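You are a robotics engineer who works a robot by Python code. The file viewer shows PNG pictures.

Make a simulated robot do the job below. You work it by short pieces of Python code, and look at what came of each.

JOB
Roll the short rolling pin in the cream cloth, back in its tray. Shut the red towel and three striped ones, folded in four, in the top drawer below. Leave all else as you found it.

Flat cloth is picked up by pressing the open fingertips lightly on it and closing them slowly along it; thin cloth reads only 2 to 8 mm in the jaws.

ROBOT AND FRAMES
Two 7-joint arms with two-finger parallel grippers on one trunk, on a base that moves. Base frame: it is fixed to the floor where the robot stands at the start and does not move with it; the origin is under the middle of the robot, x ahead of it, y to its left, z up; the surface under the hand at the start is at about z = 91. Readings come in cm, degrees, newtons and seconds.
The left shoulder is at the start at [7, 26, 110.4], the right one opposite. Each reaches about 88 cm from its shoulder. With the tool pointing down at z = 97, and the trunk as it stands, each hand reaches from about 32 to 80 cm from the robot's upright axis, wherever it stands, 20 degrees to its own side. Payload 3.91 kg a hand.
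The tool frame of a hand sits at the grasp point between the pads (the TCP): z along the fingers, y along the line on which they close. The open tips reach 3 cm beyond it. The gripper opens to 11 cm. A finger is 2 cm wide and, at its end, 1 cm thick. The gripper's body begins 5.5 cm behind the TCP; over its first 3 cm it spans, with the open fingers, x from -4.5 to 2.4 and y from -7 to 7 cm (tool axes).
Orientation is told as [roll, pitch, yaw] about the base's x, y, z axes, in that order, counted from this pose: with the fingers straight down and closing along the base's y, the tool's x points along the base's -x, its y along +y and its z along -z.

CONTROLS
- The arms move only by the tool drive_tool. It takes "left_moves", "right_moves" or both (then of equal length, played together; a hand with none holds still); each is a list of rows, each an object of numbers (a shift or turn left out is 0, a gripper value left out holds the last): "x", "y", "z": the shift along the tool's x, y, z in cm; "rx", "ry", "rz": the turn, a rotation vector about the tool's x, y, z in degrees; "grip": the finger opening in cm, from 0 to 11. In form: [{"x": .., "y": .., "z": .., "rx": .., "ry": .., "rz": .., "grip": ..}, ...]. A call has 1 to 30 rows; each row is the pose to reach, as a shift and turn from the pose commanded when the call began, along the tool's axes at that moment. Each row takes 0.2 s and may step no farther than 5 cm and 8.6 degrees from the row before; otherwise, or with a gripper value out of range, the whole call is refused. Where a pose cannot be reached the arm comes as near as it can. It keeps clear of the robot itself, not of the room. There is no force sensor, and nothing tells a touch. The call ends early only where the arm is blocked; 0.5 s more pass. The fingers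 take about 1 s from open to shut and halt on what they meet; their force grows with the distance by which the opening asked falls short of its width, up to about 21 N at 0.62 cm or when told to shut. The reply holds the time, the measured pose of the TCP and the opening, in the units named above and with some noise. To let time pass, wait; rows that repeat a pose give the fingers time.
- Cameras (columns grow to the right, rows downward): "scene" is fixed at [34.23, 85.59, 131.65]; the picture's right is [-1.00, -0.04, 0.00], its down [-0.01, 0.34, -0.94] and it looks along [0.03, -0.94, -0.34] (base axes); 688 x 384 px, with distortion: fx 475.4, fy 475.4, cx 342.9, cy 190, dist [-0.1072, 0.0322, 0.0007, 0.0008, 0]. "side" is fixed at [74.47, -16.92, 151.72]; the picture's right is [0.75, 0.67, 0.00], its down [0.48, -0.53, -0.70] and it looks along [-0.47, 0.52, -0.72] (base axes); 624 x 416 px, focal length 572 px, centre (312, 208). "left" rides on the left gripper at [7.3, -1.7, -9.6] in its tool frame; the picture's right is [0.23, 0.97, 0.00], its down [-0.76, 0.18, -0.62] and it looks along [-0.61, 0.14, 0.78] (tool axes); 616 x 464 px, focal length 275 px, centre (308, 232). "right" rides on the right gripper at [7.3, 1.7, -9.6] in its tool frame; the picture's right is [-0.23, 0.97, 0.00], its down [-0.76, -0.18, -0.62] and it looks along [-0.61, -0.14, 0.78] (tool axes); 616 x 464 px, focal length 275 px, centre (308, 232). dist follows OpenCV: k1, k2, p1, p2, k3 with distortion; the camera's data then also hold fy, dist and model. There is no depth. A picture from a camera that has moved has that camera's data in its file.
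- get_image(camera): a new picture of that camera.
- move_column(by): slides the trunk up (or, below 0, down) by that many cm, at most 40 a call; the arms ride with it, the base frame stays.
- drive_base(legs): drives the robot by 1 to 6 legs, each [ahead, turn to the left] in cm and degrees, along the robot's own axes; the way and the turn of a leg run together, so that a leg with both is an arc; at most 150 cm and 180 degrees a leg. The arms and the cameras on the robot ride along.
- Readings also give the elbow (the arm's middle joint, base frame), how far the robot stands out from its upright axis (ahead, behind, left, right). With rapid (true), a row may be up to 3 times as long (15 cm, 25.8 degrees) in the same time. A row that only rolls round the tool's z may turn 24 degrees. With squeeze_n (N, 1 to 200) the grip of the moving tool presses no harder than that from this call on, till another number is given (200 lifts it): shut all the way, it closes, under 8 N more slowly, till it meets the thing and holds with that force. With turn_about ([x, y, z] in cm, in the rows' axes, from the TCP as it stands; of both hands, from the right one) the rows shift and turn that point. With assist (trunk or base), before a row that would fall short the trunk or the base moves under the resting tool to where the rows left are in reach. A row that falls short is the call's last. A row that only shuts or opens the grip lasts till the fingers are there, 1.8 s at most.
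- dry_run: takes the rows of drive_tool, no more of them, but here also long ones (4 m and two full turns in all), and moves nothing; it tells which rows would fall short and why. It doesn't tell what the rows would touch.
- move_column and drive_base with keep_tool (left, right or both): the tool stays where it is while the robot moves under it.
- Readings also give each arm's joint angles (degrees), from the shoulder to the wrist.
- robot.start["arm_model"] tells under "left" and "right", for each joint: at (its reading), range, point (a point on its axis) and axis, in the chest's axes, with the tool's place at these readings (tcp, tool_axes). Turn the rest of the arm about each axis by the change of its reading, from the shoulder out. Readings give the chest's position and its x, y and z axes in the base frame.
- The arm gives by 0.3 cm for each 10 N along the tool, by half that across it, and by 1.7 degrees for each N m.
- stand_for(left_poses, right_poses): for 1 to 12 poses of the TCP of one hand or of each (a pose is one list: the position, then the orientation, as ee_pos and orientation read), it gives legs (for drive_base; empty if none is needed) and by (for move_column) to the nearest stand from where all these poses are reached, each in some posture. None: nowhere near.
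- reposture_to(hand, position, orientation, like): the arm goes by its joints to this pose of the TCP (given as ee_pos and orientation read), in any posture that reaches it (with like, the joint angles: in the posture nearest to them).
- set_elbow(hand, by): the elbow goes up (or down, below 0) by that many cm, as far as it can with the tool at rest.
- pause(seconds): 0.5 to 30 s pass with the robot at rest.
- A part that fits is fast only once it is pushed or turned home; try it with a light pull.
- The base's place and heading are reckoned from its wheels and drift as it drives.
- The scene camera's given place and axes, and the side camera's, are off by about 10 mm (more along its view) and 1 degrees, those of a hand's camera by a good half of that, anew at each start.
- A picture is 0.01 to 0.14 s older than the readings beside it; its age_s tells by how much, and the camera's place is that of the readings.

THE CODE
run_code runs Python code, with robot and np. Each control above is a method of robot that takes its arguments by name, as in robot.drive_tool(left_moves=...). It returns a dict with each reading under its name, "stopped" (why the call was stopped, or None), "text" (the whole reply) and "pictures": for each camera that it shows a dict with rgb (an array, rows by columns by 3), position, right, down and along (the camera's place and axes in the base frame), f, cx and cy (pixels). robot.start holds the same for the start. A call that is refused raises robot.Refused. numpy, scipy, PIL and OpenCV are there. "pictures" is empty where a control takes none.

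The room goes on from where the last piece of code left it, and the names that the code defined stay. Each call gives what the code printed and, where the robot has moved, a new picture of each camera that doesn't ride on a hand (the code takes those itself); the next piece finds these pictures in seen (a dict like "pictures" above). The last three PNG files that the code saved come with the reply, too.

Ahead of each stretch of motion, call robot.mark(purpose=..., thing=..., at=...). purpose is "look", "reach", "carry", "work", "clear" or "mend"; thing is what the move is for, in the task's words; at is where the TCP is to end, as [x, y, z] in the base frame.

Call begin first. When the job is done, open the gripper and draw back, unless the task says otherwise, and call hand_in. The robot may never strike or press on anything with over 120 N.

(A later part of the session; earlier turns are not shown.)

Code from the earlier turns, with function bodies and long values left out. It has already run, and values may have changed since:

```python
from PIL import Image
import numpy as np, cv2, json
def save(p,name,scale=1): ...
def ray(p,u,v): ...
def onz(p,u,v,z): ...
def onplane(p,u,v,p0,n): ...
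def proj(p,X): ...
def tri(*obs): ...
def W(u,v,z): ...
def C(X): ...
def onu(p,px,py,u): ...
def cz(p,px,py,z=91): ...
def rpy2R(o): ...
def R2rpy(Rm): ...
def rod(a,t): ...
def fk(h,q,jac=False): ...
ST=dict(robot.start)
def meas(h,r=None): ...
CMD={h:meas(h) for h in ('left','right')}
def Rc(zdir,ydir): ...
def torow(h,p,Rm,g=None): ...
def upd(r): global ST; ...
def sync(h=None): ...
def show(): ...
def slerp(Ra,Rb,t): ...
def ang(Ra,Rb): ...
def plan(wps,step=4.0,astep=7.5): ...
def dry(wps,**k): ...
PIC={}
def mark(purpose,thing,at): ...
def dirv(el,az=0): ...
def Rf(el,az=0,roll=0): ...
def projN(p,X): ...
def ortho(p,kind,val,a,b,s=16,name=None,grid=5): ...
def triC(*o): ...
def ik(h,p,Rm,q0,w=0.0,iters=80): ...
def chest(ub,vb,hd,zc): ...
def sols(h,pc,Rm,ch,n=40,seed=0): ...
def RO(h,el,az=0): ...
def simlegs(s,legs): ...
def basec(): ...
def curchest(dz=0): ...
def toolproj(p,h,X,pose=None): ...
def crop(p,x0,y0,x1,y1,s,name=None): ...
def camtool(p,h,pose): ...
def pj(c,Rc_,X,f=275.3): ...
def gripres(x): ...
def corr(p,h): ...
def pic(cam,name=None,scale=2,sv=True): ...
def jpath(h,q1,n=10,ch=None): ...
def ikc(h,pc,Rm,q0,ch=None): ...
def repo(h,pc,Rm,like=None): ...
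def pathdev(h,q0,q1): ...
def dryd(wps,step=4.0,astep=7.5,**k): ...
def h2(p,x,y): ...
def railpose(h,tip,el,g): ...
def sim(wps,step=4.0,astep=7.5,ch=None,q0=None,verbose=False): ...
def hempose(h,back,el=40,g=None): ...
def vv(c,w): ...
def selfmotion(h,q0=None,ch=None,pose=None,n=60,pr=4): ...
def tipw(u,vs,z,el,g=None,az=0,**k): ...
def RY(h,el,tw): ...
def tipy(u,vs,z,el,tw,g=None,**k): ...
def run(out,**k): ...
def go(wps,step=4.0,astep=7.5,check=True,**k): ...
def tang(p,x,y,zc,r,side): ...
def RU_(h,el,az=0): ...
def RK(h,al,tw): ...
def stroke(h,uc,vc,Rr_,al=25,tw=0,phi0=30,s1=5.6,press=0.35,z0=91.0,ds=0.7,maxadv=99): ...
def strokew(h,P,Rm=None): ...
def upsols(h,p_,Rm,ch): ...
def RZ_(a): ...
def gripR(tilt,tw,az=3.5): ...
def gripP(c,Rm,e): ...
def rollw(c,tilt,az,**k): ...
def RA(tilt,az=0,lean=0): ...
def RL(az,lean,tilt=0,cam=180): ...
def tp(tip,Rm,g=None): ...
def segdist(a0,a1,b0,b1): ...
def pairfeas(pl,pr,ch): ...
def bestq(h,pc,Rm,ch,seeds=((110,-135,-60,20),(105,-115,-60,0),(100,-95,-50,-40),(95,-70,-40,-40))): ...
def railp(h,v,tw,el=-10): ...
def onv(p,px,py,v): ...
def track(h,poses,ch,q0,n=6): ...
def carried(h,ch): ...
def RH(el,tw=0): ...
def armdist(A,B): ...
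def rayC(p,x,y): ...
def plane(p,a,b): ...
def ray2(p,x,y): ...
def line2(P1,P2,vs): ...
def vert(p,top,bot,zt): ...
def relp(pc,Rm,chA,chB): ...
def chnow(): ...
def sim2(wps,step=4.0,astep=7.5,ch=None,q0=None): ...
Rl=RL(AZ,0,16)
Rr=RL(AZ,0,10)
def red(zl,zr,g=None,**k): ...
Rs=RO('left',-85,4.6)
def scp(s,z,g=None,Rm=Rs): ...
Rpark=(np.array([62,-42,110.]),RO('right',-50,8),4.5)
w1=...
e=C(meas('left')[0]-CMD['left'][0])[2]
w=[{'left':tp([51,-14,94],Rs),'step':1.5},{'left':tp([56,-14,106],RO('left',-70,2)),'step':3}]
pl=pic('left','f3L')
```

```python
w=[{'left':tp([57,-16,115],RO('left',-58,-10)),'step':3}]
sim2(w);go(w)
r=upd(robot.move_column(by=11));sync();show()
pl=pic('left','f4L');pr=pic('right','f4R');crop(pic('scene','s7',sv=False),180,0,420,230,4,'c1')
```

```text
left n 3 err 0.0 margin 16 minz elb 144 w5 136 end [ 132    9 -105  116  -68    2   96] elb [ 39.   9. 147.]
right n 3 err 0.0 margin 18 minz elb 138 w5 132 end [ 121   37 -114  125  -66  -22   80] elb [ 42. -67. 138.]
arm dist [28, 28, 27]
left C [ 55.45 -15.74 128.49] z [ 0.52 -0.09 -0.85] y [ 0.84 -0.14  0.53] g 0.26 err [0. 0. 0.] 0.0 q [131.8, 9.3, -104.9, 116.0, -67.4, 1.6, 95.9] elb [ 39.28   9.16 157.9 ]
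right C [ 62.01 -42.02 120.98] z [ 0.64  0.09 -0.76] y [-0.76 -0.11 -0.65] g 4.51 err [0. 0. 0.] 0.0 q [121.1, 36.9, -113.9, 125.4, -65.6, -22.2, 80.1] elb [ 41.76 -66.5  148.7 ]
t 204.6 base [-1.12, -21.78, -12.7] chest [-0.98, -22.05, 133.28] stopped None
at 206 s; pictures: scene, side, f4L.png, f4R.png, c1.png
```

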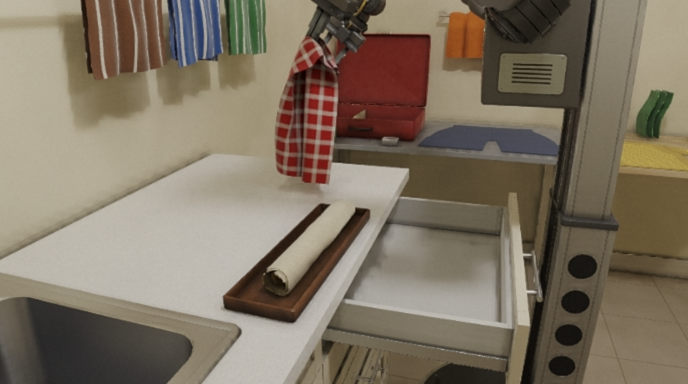

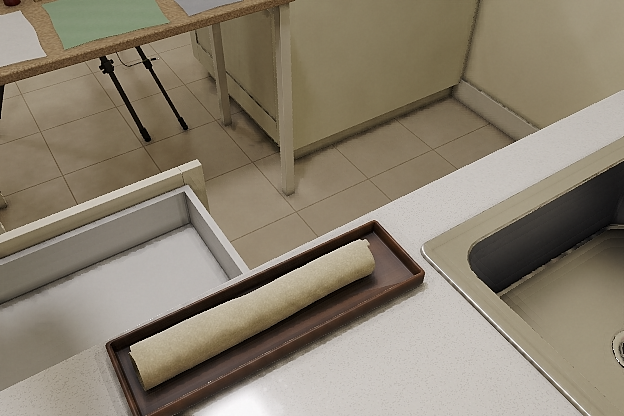

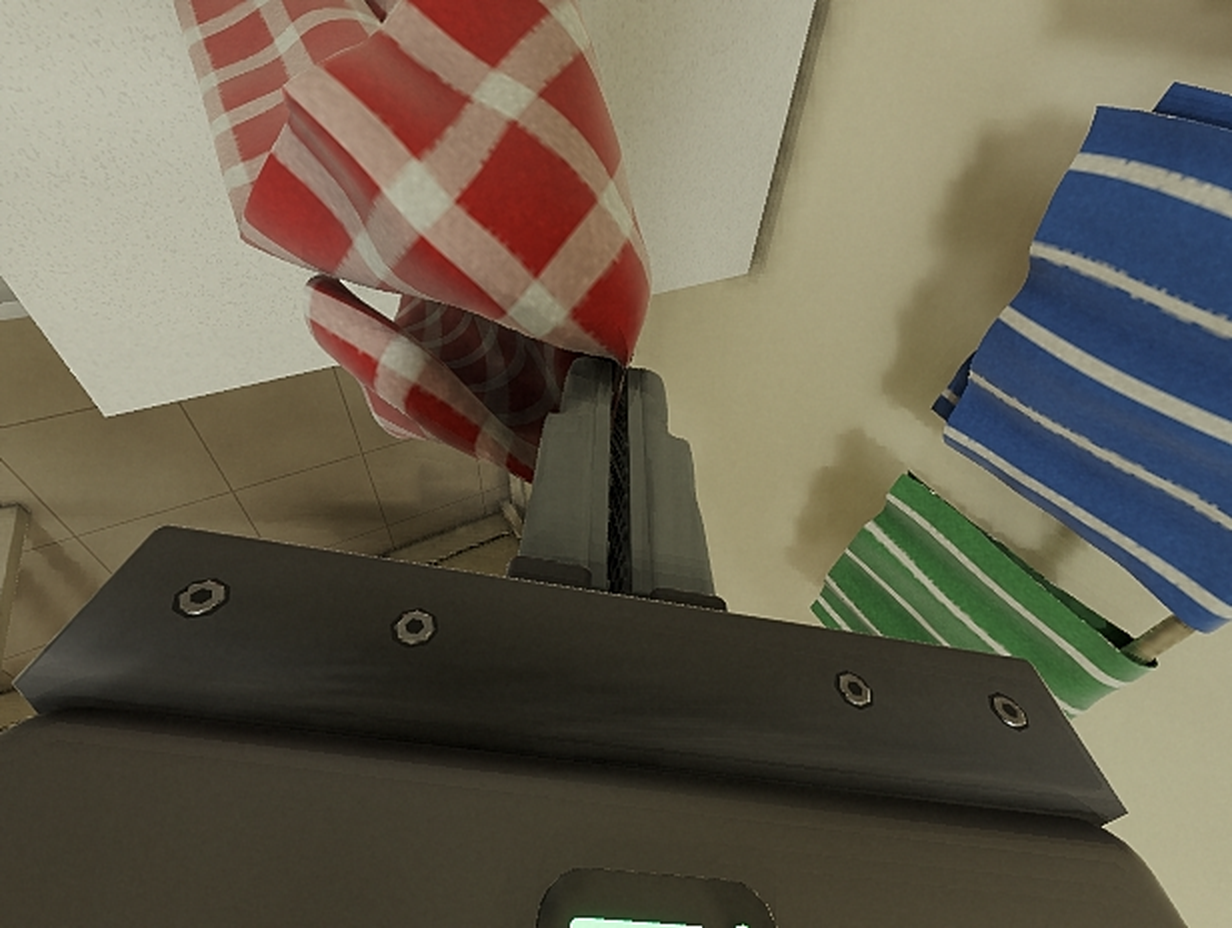

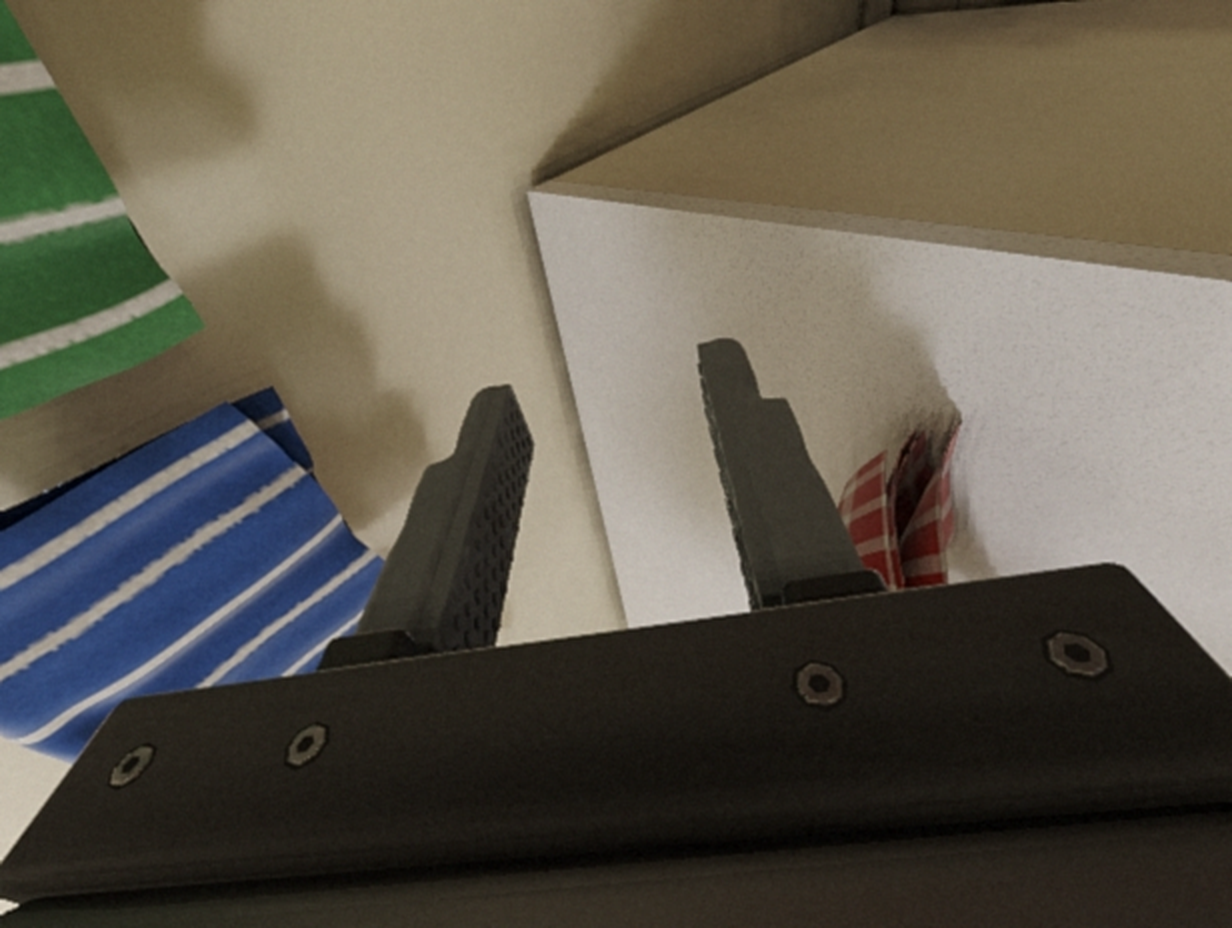

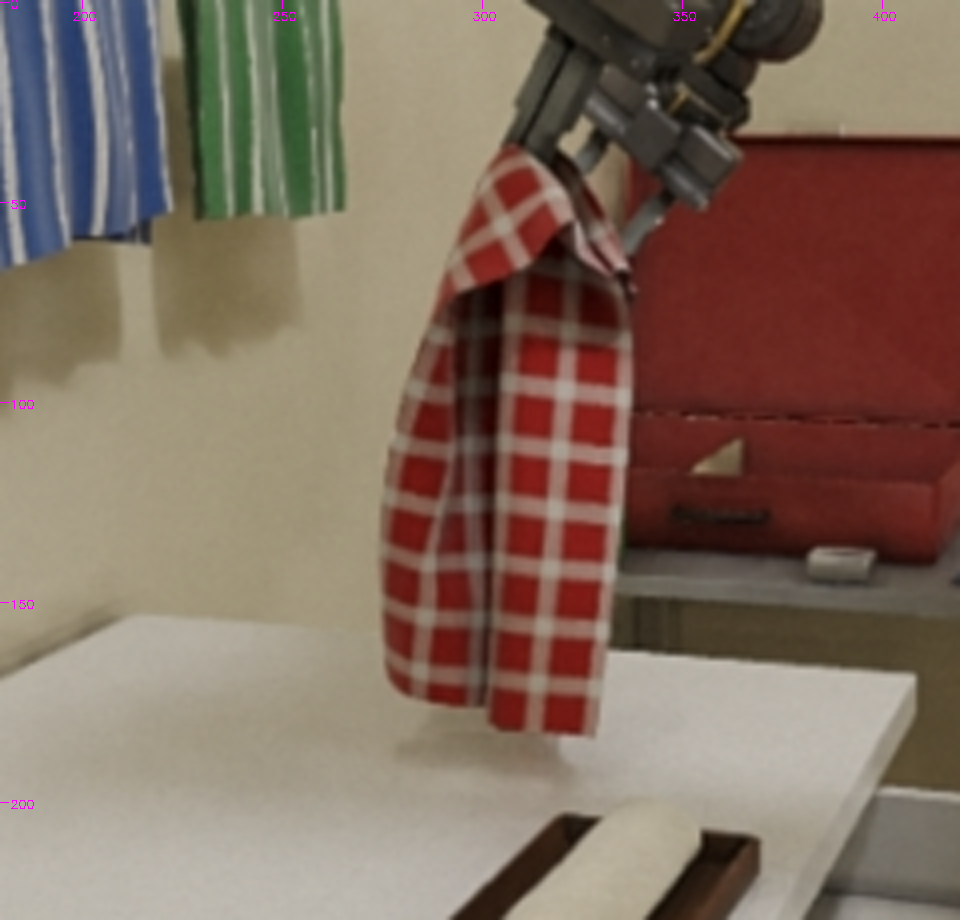

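```python
def RD(el,az=-90): return RO('left',el,az)
legB=[-21,14];b=simlegs(basec(),[legB]);ch2=chest(*b,133.3);print(b)
w=[{'left':tp([54,-15,129],RD(-62,-45))}]
sim2(w)
q=ikc('left',*w[0]['left'][:2],ST['left_joint angles'])[0]
s0=relp(*w[0]['left'][:2],chnow(),ch2);print(s0[0])
path=[s0,tp([22.5,4,126],RD(-75))[:2],tp([22.5,13,112],RD(-85))[:2],tp([22.5,5,108],RD(-95))[:2],tp([22.5,-10,95],RD(-102))[:2],tp([22.5,-25,81],RD(-102))[:2]]
mg,em,P,Q2=track('left',path,ch2,q);print(mg,em,Q2,P[:,3].min(0))
qr=np.array(ST['right_joint angles'],float);pr_,Rr_=carried('right',ch2);PR=np.vstack([[C(ch2[0]+ch2[1]@x) for x in fk('right',qr)[2]],pr_]);print(pr_,min(armdist(p,PR) for p in P))
```

```text
[-15.94 -24.82  16.7 ]
left n 5 err 0.0 margin 19 minz elb 157 w5 152 end [ 131   23 -101  117  -58   14   55] elb [ 38.  18. 157.]
right n 5 err 0.0 margin 18 minz elb 149 w5 143 end [ 121   37 -114  125  -66  -22   80] elb [ 42. -67. 149.]
arm dist [27, 28, 28, 29, 29]
[ 29.16  -6.07 131.67]
0.0 5.963451162859814 [array([ 134.,   33., -113.,  113.,  -61.,   40.,  -20.]), array([ 123.,   36., -125.,  116.,  -62.,   20.,  -30.]), array([ 118.,   18., -122.,  120.,  -63.,   11.,  -10.]), array([ 100.,  -12., -124.,  104.,  -65.,    3.,    6.]), array([  61.,  -23., -106.,   53.,  -84.,  -24.,  -20.])] [  1.87  -6.4  116.08]
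[ 44.42 -30.58 121.05] 21.14213261876676
at 206 s; pictures: none, as the robot has not moved
```

```python
for legB in ([-21,-3],[-21,-10],[-22,-16]):
  b=simlegs(basec(),[legB]);ch2=chest(*b,133.3)
  s0=relp(*w[0]['left'][:2],chnow(),ch2);pr_,Rr_=carried('right',ch2);PR=np.vstack([[C(ch2[0]+ch2[1]@x) for x in fk('right',qr)[2]],pr_]);print(b.round(1),s0[0].round(),pr_.round())
  for ee in (-90,-100):
    path=[s0,tp([22.5,0,127],RD(-75))[:2],tp([22.5,13,112],RD(-85))[:2],tp([22.5,5,108],RD(-95))[:2],tp([22.5,-10,95],RD(ee))[:2],tp([22.5,-25,81],RD(ee))[:2]]
    mg,em,P,Q2=track('left',path,ch2,q);print('  ',ee,round(mg),round(em,1),[x.astype(int).tolist() for x in Q2],P[:,3].min(0).round(),round(min(armdist(p,PR) for p in P)))
```

```text
[-16.3 -21.7  -0.3] [ 32. -17. 132.] [ 40. -45. 121.]
   -90 7 0.0 [[139, 47, -107, 130, -65, 39, 2], [127, 59, -121, 134, -73, 16, -17], [118, 36, -120, 137, -70, 7, 7], [96, 13, -120, 123, -63, -10, 16], [77, -11, -124, 86, -58, -11, 8]] [  9.  -6. 123.] 27
   -100 3 0.0 [[139, 47, -107, 130, -65, 39, 2], [127, 59, -121, 134, -73, 16, -17], [118, 36, -120, 137, -70, 7, 7], [97, 4, -121, 118, -68, -4, 22], [78, -20, -129, 77, -64, -2, 11]] [  9. -11. 124.] 25
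[-16.3 -20.5  -7.3] [ 33. -22. 132.] [ 37. -50. 121.]
   -90 0 0.3 [[142, 54, -105, 137, -68, 40, 9], [130, 69, -119, 141, -80, 16, -12], [119, 42, -121, 144, -71, 5, 14], [95, 18, -120, 128, -64, -13, 23], [77, -5, -123, 91, -58, -14, 14]] [ 12.  -6. 123.] 30
   -100 0 0.3 [[142, 54, -105, 137, -68, 40, 9], [130, 69, -119, 141, -80, 16, -12], [119, 42, -121, 144, -71, 5, 14], [97, 9, -122, 124, -69, -6, 29], [78, -14, -127, 83, -65, -5, 17]] [ 12. -12. 124.] 26
[-17.1 -19.3 -13.3] [ 31. -26. 132.] [ 32. -54. 121.]
   -90 0 2.6 [[145, 59, -105, 140, -72, 41, 13], [138, 76, -124, 144, -84, 18, -9], [129, 43, -136, 144, -63, 3, 17], [102, 18, -133, 131, -52, -15, 27], [82, -5, -132, 95, -49, -11, 22]] [ 13.  -9. 126.] 32
   -100 0 2.6 [[145, 59, -105, 140, -72, 41, 13], [138, 76, -124, 144, -84, 18, -9], [129, 43, -136, 144, -63, 3, 17], [103, 8, -134, 127, -57, -6, 34], [83, -13, -136, 87, -55, -1, 25]] [ 13. -14. 127.] 28
at 206 s; pictures: none, as the robot has not moved
```

```python
mark('carry','red towel',[22.5,-25,84])
go(w)
r=upd(robot.drive_base(legs=[[-22,1]]));sync();print(basec());show()
pl=pic('left','g1L');pr=pic('right','g1R')
```

```text
Traceback (most recent call last):
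  File "code111", line 3, in <module>
    r=upd(robot.drive_base(legs=[[-22,1]]));sync();print(basec());show()
                                            ~~~~^^
  File "code5", line 8, in sync
    for hh in ([h] if h else ['left','right']): CMD[hh]=meas(hh)
                                                        ~~~~^^^^
  File "code4", line 31, in meas
    return np.array(r[h+'_ee_pos'],float),rpy2R(r[h+'_orientation'])
                                          ~~~~~^^^^^^^^^^^^^^^^^^^^^
  File "code4", line 5, in rpy2R
    def rpy2R(o): return Rot.from_euler('xyz',o,degrees=True).as_matrix()@RD
                         ~~~~~~~~~~~~~~~~~~~~~~~~~~~~~~~~~~~~~~~~~~~~~~~~^~~
ValueError: matmul: Input operand 1 does not have enough dimensions (has 0, gufunc core with signature (n?,k),(k,m?)->(n?,m?) requires 1)
at 211 s; pictures: scene, side
```

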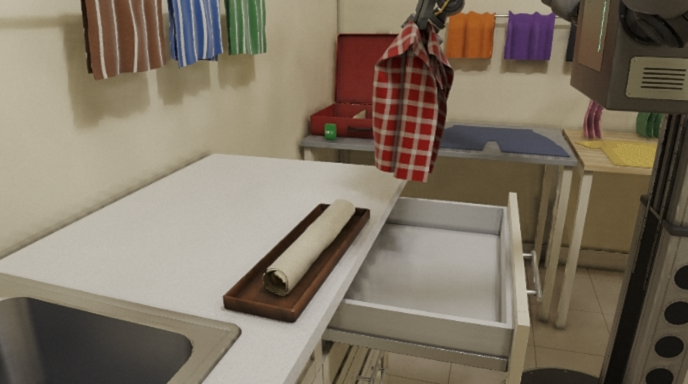

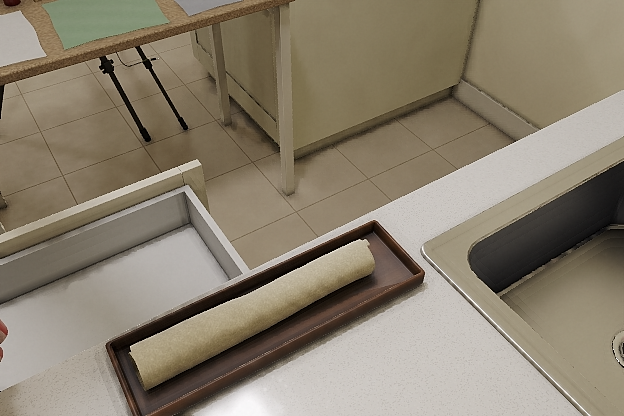

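```python
RDw=RD;RD=np.diag([-1.,1.,-1.])
import types,builtins
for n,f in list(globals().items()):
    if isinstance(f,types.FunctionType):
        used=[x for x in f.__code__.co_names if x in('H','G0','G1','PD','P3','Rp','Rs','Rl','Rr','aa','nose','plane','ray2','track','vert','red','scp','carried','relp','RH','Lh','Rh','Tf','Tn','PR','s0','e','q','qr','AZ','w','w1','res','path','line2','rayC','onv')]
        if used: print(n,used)
sync();print(basec());show()
pl=pic('left','g1L');pr=pic('right','g1R')
```

```text
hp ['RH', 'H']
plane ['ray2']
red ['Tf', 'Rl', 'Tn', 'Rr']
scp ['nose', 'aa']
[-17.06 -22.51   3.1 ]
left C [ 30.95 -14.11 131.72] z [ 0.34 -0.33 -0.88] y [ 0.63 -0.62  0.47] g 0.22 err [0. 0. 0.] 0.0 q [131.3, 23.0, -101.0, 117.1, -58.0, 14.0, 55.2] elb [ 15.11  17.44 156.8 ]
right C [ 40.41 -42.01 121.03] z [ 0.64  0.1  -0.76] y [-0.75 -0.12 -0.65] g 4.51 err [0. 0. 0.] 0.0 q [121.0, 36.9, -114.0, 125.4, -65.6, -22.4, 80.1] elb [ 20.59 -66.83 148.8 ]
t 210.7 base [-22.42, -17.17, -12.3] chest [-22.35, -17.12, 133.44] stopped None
at 215 s; pictures: g1L.png, g1R.png
```

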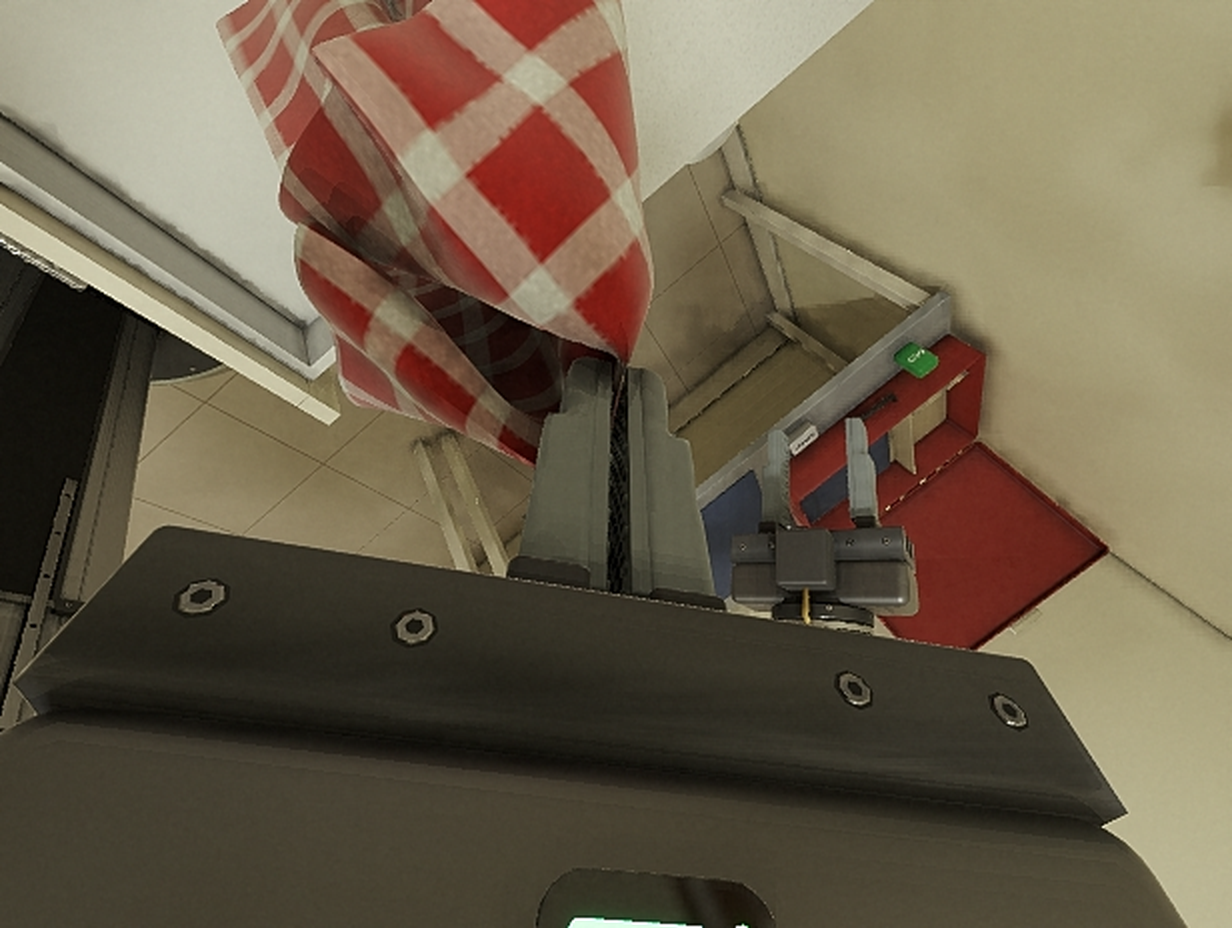

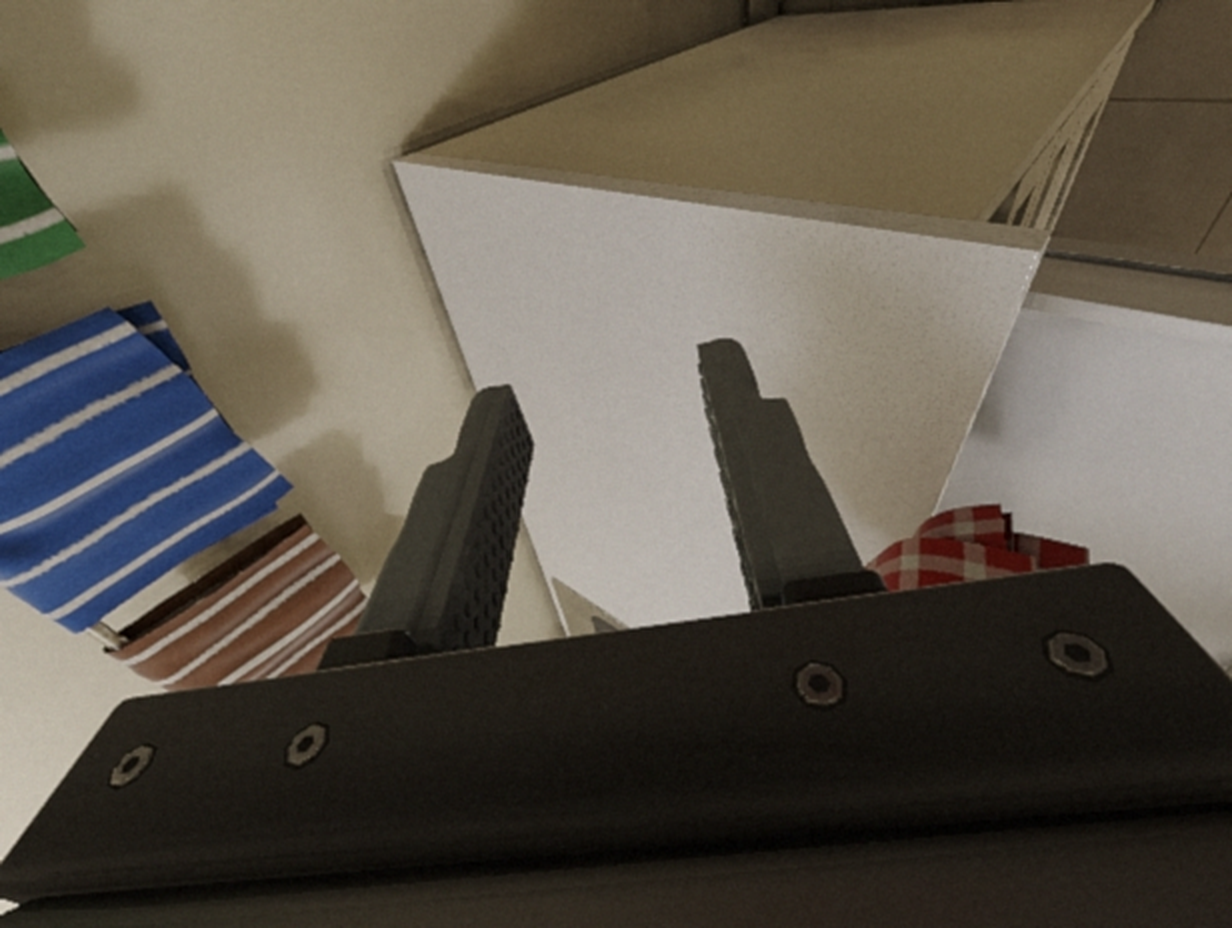

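```python
c1=cz(pl,305/2,325/2,77.4);print('floor corner',c1.round(1),'panel',cz(pl,331/2,423/2,87.7).round(1),cz(pl,1/2,111/2,77.4).round(1),'counter',cz(pr,1037/2,251/2).round(1),cz(pr,938/2,505/2).round(1))
DO=np.array([c1[0]-10.0,c1[1]+29.2,0]);DO=np.clip(DO,-2,2)*0.8;print(DO)
w=[{'left':tp(DO+[24,-3,128],RDw(-72,-80))},{'left':tp(DO+[22.7,10,120],RDw(-82))},{'left':tp(DO+[22.7,12,113.5],RDw(-88)),'step':3}]
go(w);show()
pl=pic('left','g2L');pr=pic('right','g2R')
```

```text
floor corner [ 10.8 -29.1  77.4] panel [  7.5 -33.9  87.7] [10.1 -4.2 77.4] counter [ 36.4 -35.2  91. ] [ 35.6 -15.1  91. ]
[0.66 0.05 0.  ]
left C [ 23.32  12.13 116.5 ] z [ 0.   -0.03 -1.  ] y [ 0.   -1.    0.03] g 0.22 err [-0.04 -0.02  0.  ] 0.2 q [126.9, 48.6, -121.7, 127.7, -71.6, 17.5, -17.8] elb [  9.38  31.83 148.3 ]
right C [ 40.39 -42.02 121.04] z [ 0.64  0.1  -0.76] y [-0.75 -0.12 -0.65] g 4.51 err [-0.02 -0.01  0.01] 0.0 q [121.0, 36.9, -114.0, 125.4, -65.6, -22.4, 80.1] elb [ 20.68 -66.81 148.8 ]
t 217.8 base [-22.4, -17.17, -12.3] chest [-22.39, -17.13, 133.43] stopped None
at 220 s; pictures: scene, side, g2L.png, g2R.png
```

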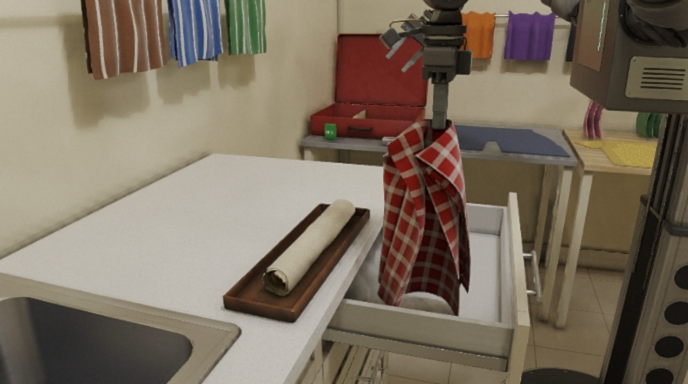

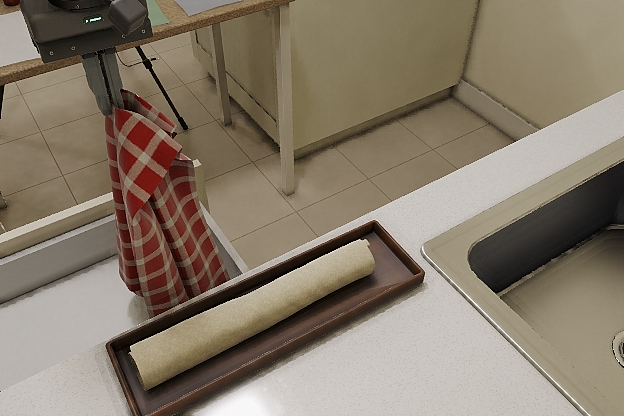

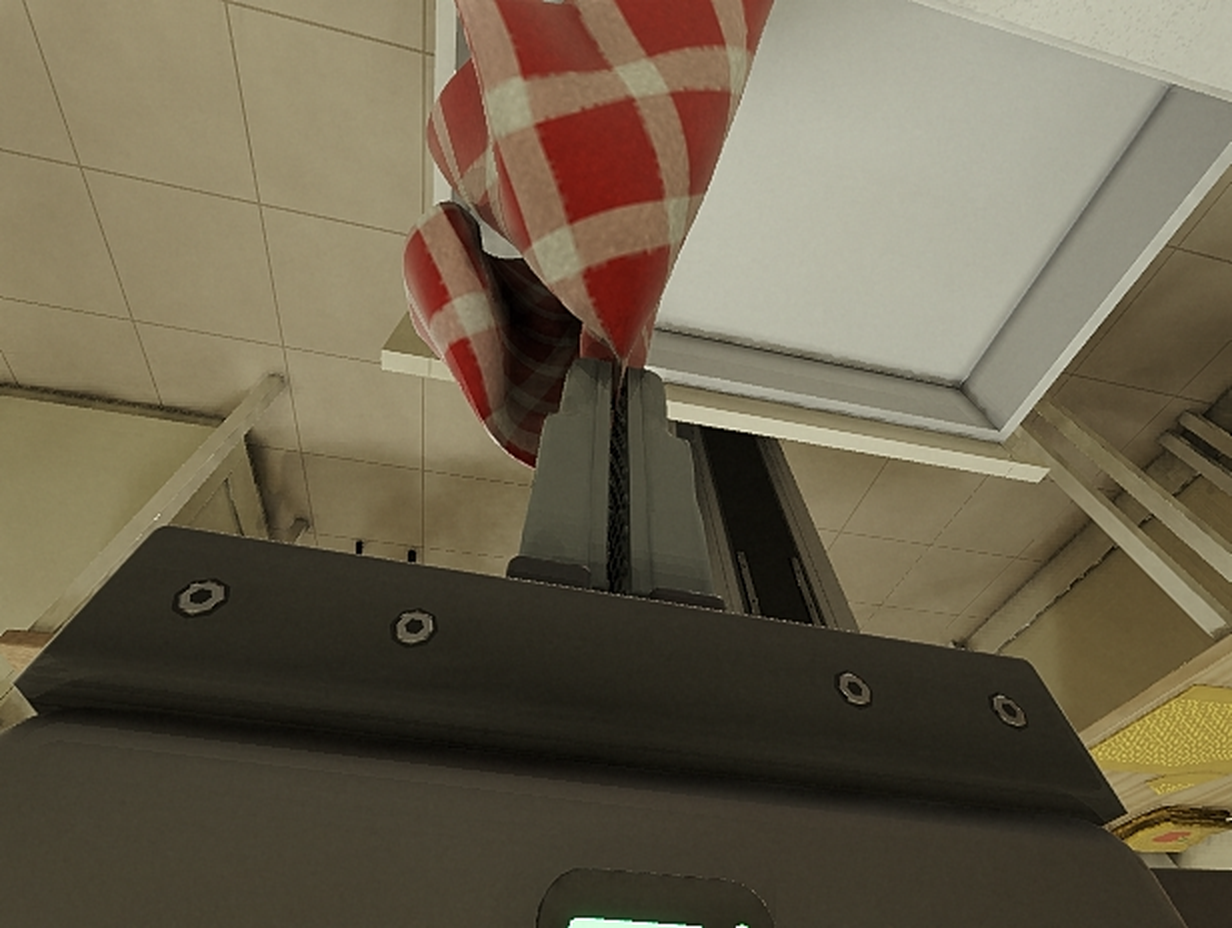

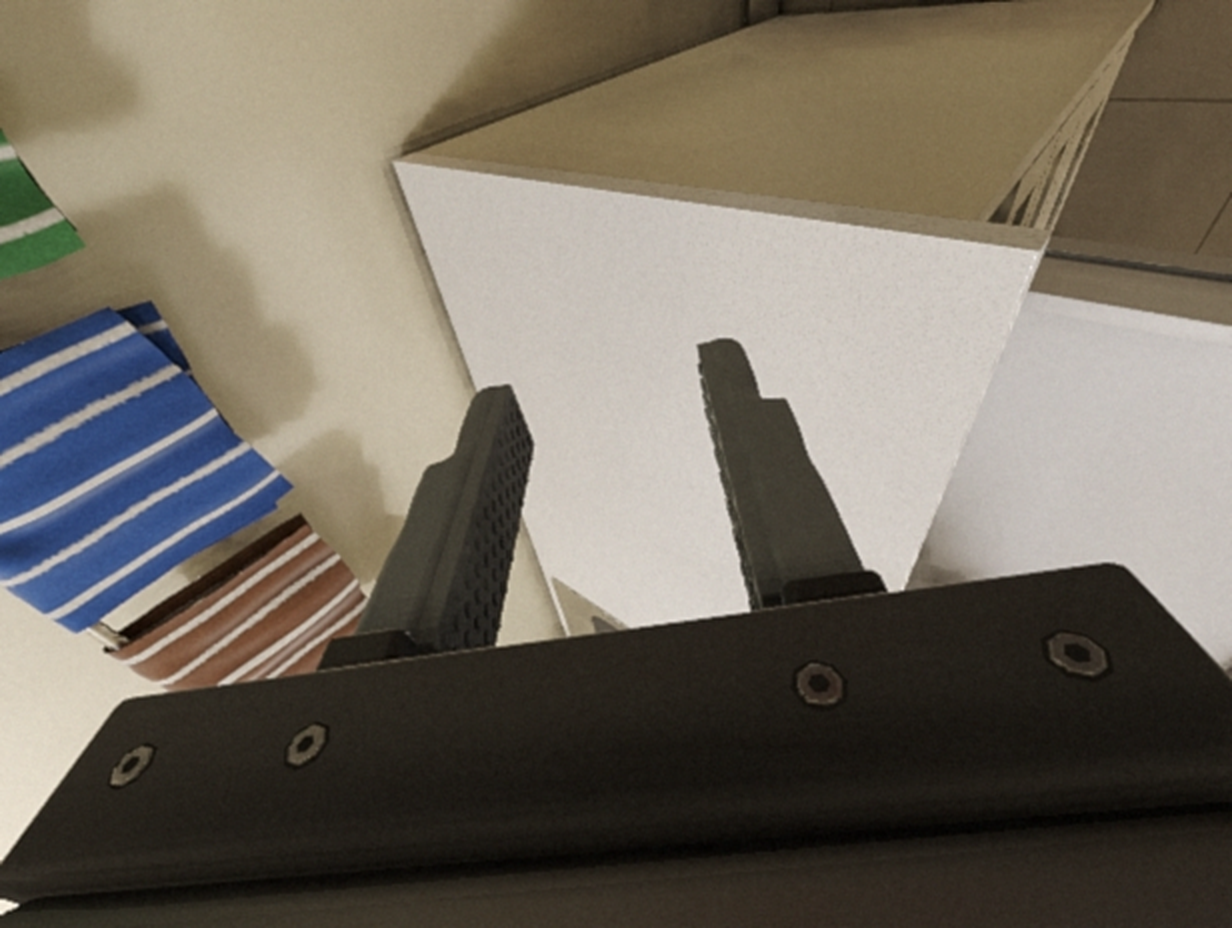

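```python
w=[{'left':tp(DO+[22.7,9,110.3],RDw(-92)),'step':2.5},{'left':tp(DO+[22.7,-1,104.5],RDw(-98)),'step':2.5},{'left':tp(DO+[22.7,-11,97],RDw(-100)),'step':2.5}]
go(w);show()
pl=pic('left','g3L');crop(pic('scene','s7',sv=False),320,100,540,350,4,'c1')
```

```text
left C [ 23.28 -11.52  99.98] z [-0.    0.17 -0.99] y [ 0.   -0.99 -0.17] g 0.22 err [-0.09 -0.05  0.03] 0.2 q [100.4, 0.2, -120.4, 113.0, -67.6, 1.3, 16.3] elb [ 25.97   3.63 138.7 ]
right C [ 40.39 -42.02 121.04] z [ 0.64  0.1  -0.76] y [-0.75 -0.12 -0.65] g 4.51 err [-0.02 -0.01  0.01] 0.0 q [121.0, 36.9, -114.0, 125.4, -65.6, -22.4, 80.1] elb [ 20.68 -66.81 148.8 ]
t 224.7 base [-22.4, -17.17, -12.3] chest [-22.38, -17.12, 133.43] stopped None
at 226 s; pictures: scene, side, g3L.png, c1.png
```

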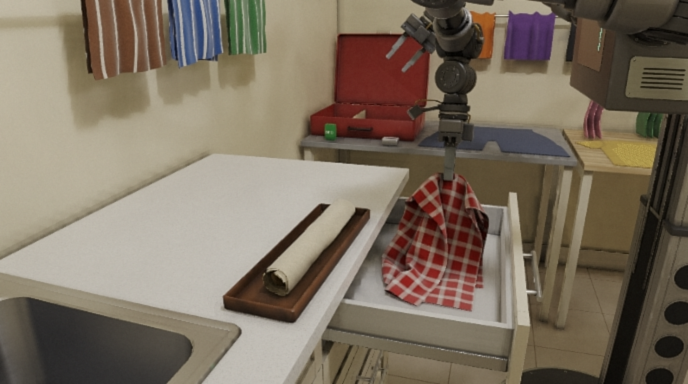

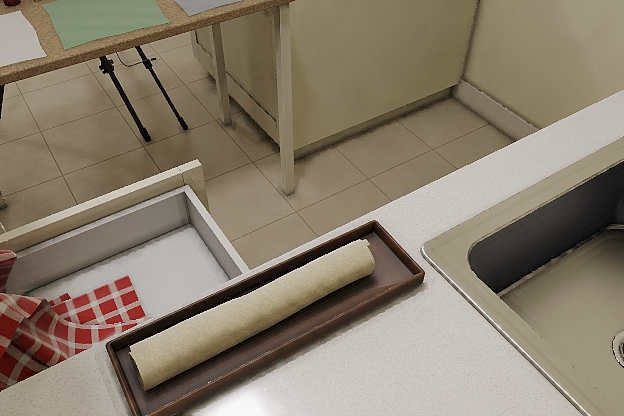

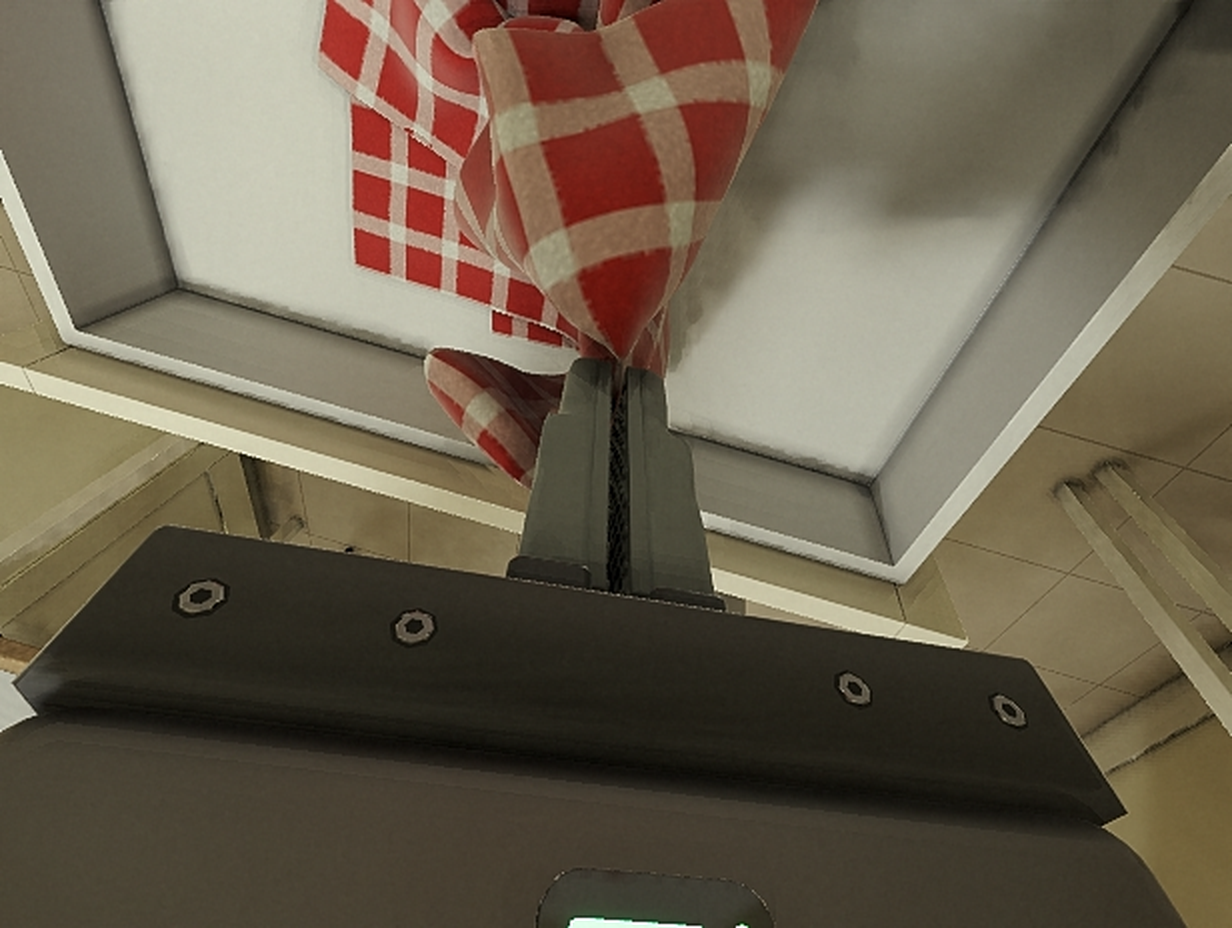

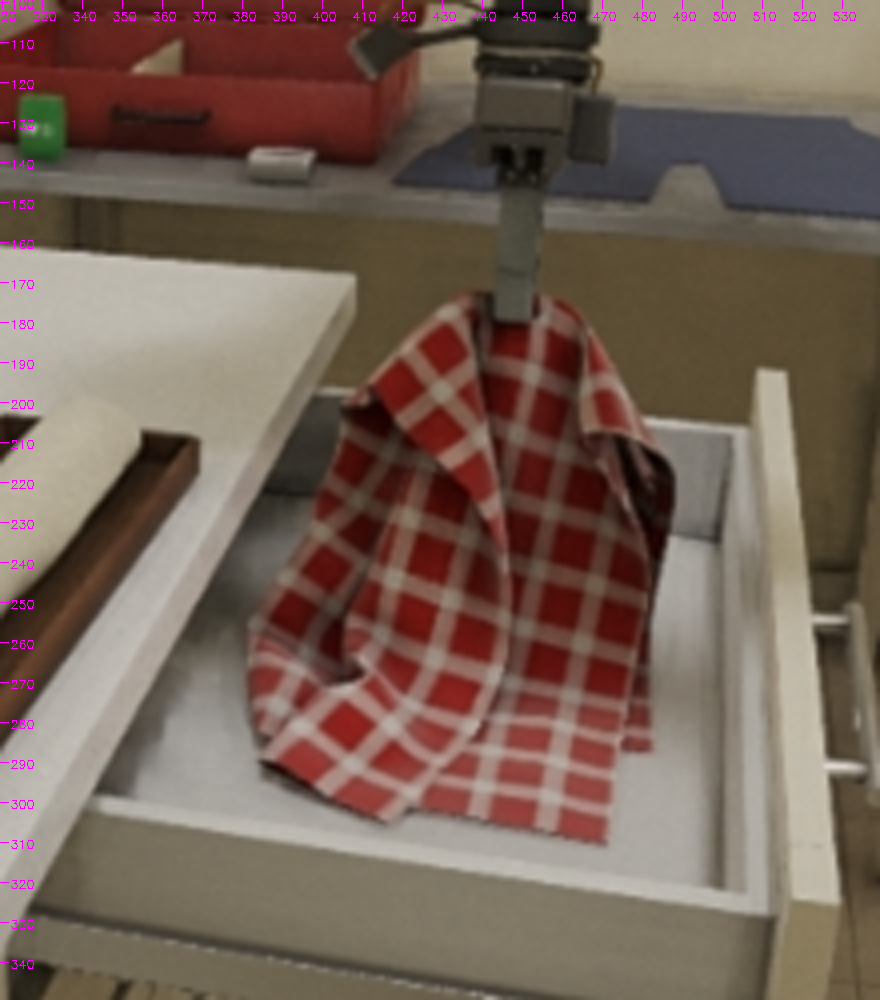

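```python
w=[{'left':tp(DO+[22.3,-20,89],RDw(-100)),'step':2.5},{'left':tp(DO+[22.3,-24.5,82.5],RDw(-98)),'step':2}]
go(w);show()
pl=pic('left','g4L');crop(pic('scene','s7',sv=False),320,170,540,350,5,'c1');crop(pic('side','d7',sv=False),0,200,260,416,4,'c2')
```

```text
left C [ 22.94 -24.93  85.47] z [ 0.    0.14 -0.99] y [ 0.   -0.99 -0.14] g 0.22 err [-0.02 -0.06 -0.  ] 0.3 q [76.3, -18.3, -121.5, 76.2, -68.9, -6.1, 4.1] elb [ 22.96  -8.41 123.5 ]
right C [ 40.38 -42.04 121.03] z [ 0.64  0.1  -0.76] y [-0.75 -0.12 -0.65] g 4.51 err [-0.02 -0.03  0.  ] 0.0 q [121.0, 36.9, -114.0, 125.4, -65.6, -22.4, 80.1] elb [ 20.59 -66.83 148.8 ]
t 227.8 base [-22.4, -17.17, -12.3] chest [-22.38, -17.14, 133.39] stopped None
at 228 s; pictures: scene, side, g4L.png, c1.png, c2.png
```

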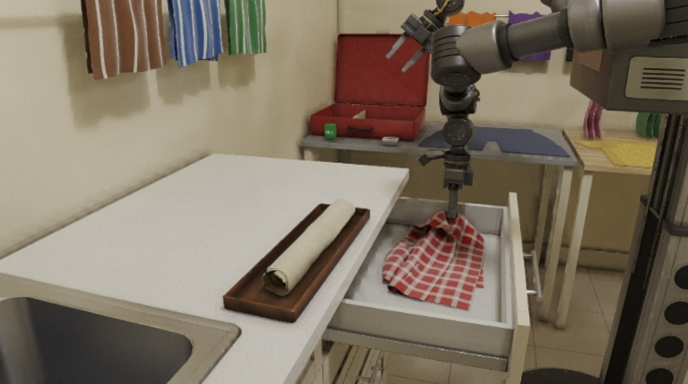

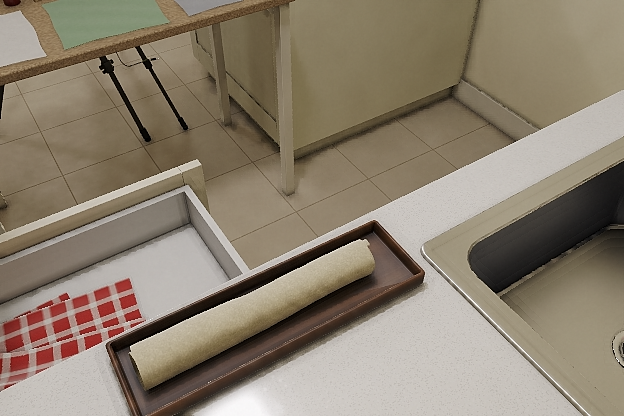

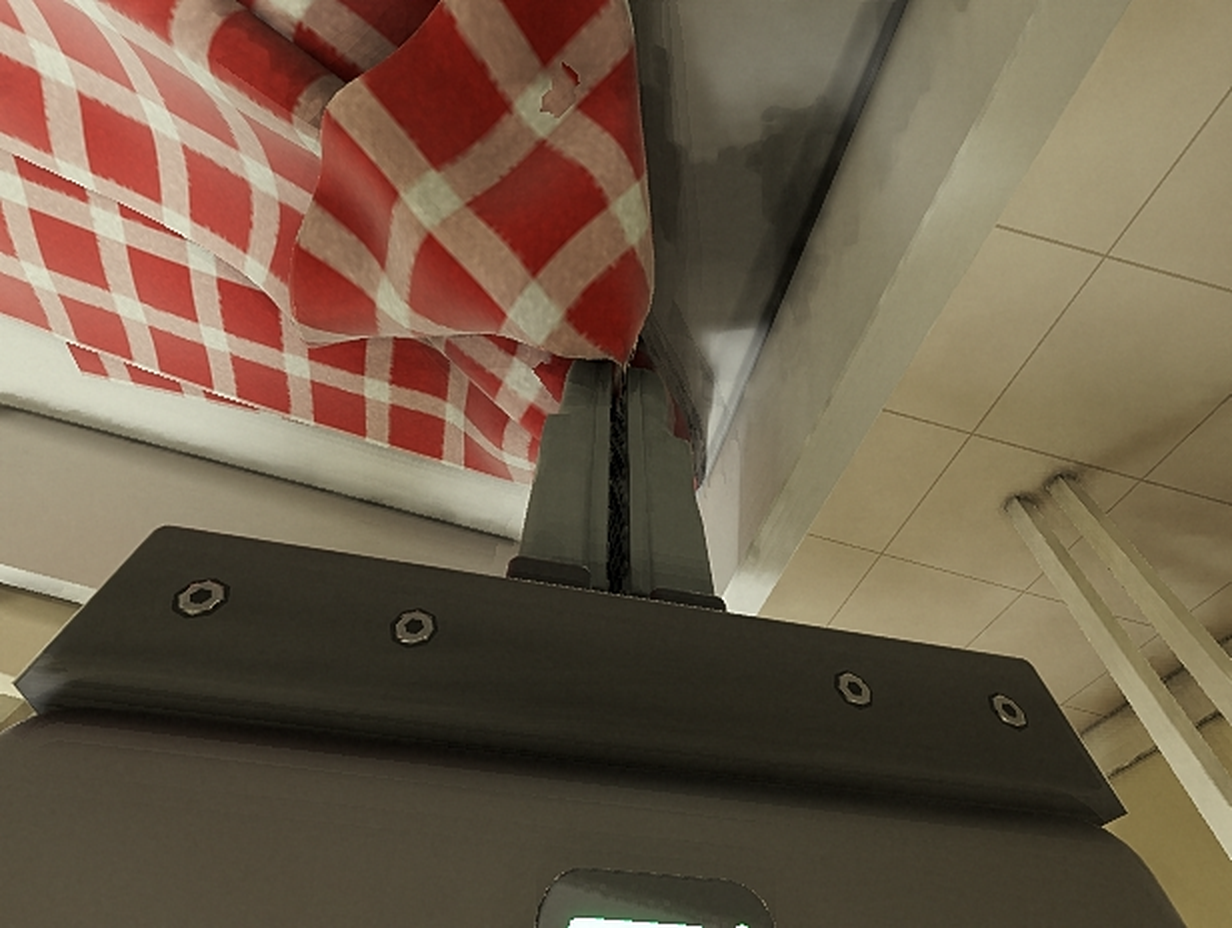

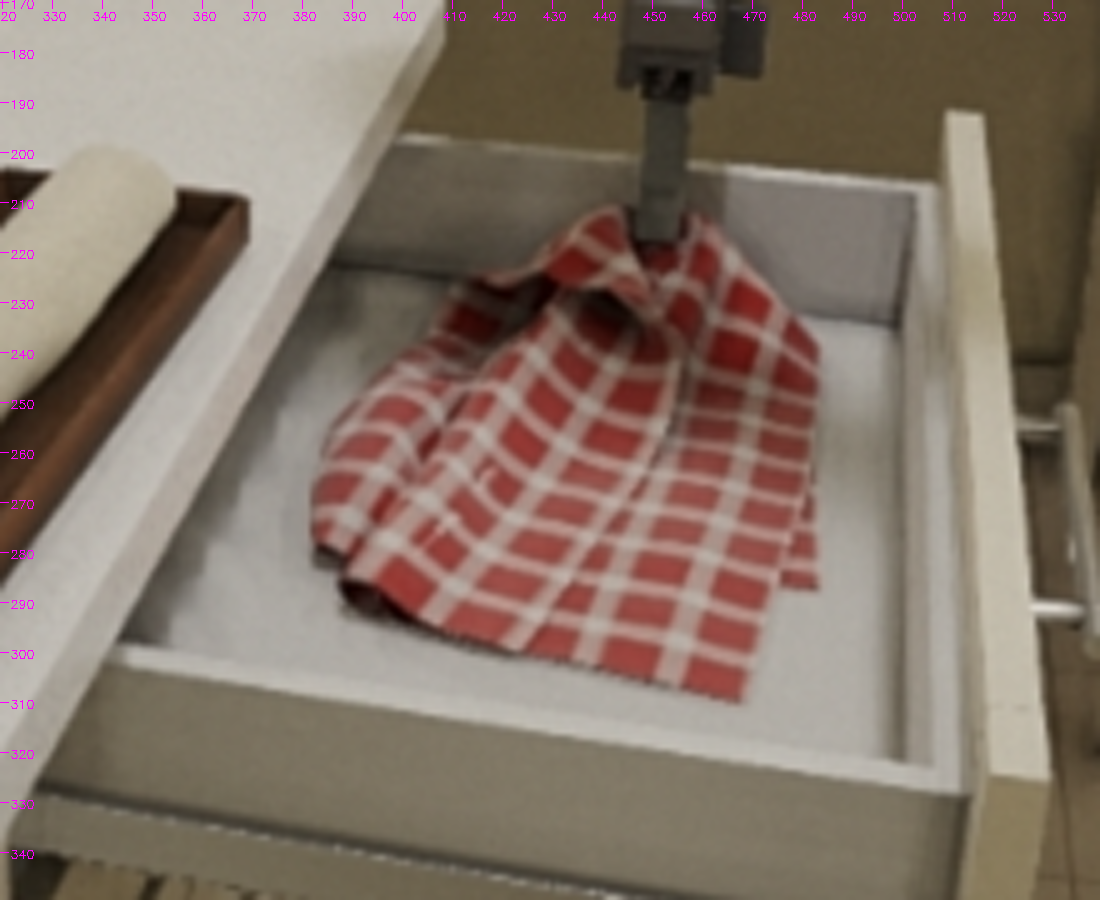

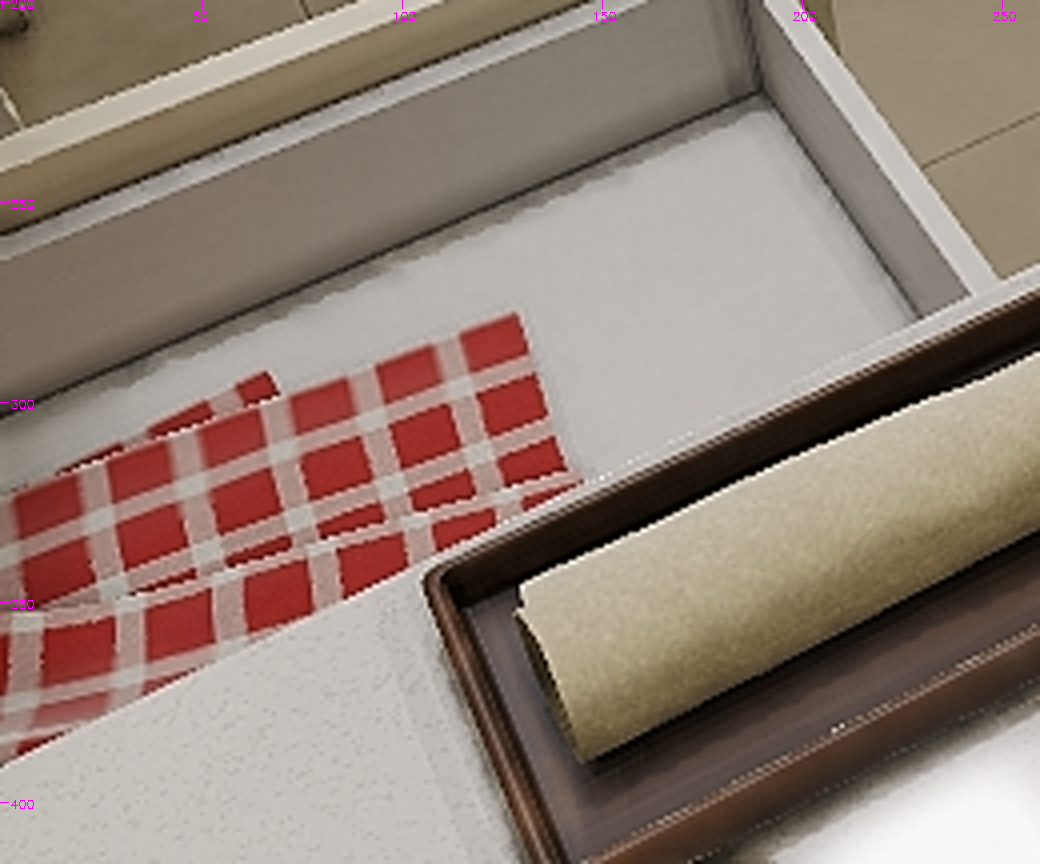

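```python
ims=[np.array(Image.fromarray(PIC[k]['rgb'][160:240,280:340]).resize((300,400),Image.LANCZOS)) for k in ('f2L','f3L','f4L','g1L','g2L','g3L','g4L')]
im=np.hstack(ims).astype(float);Image.fromarray((255*(im/255)**0.6).astype(np.uint8)).save('c1.png')
ps=pic('scene','s8',sv=False)
ortho(ps,'top',77.8,(-35,25),(2,38),18,'c2')
```

```text
at 228 s; pictures: c2.png
```

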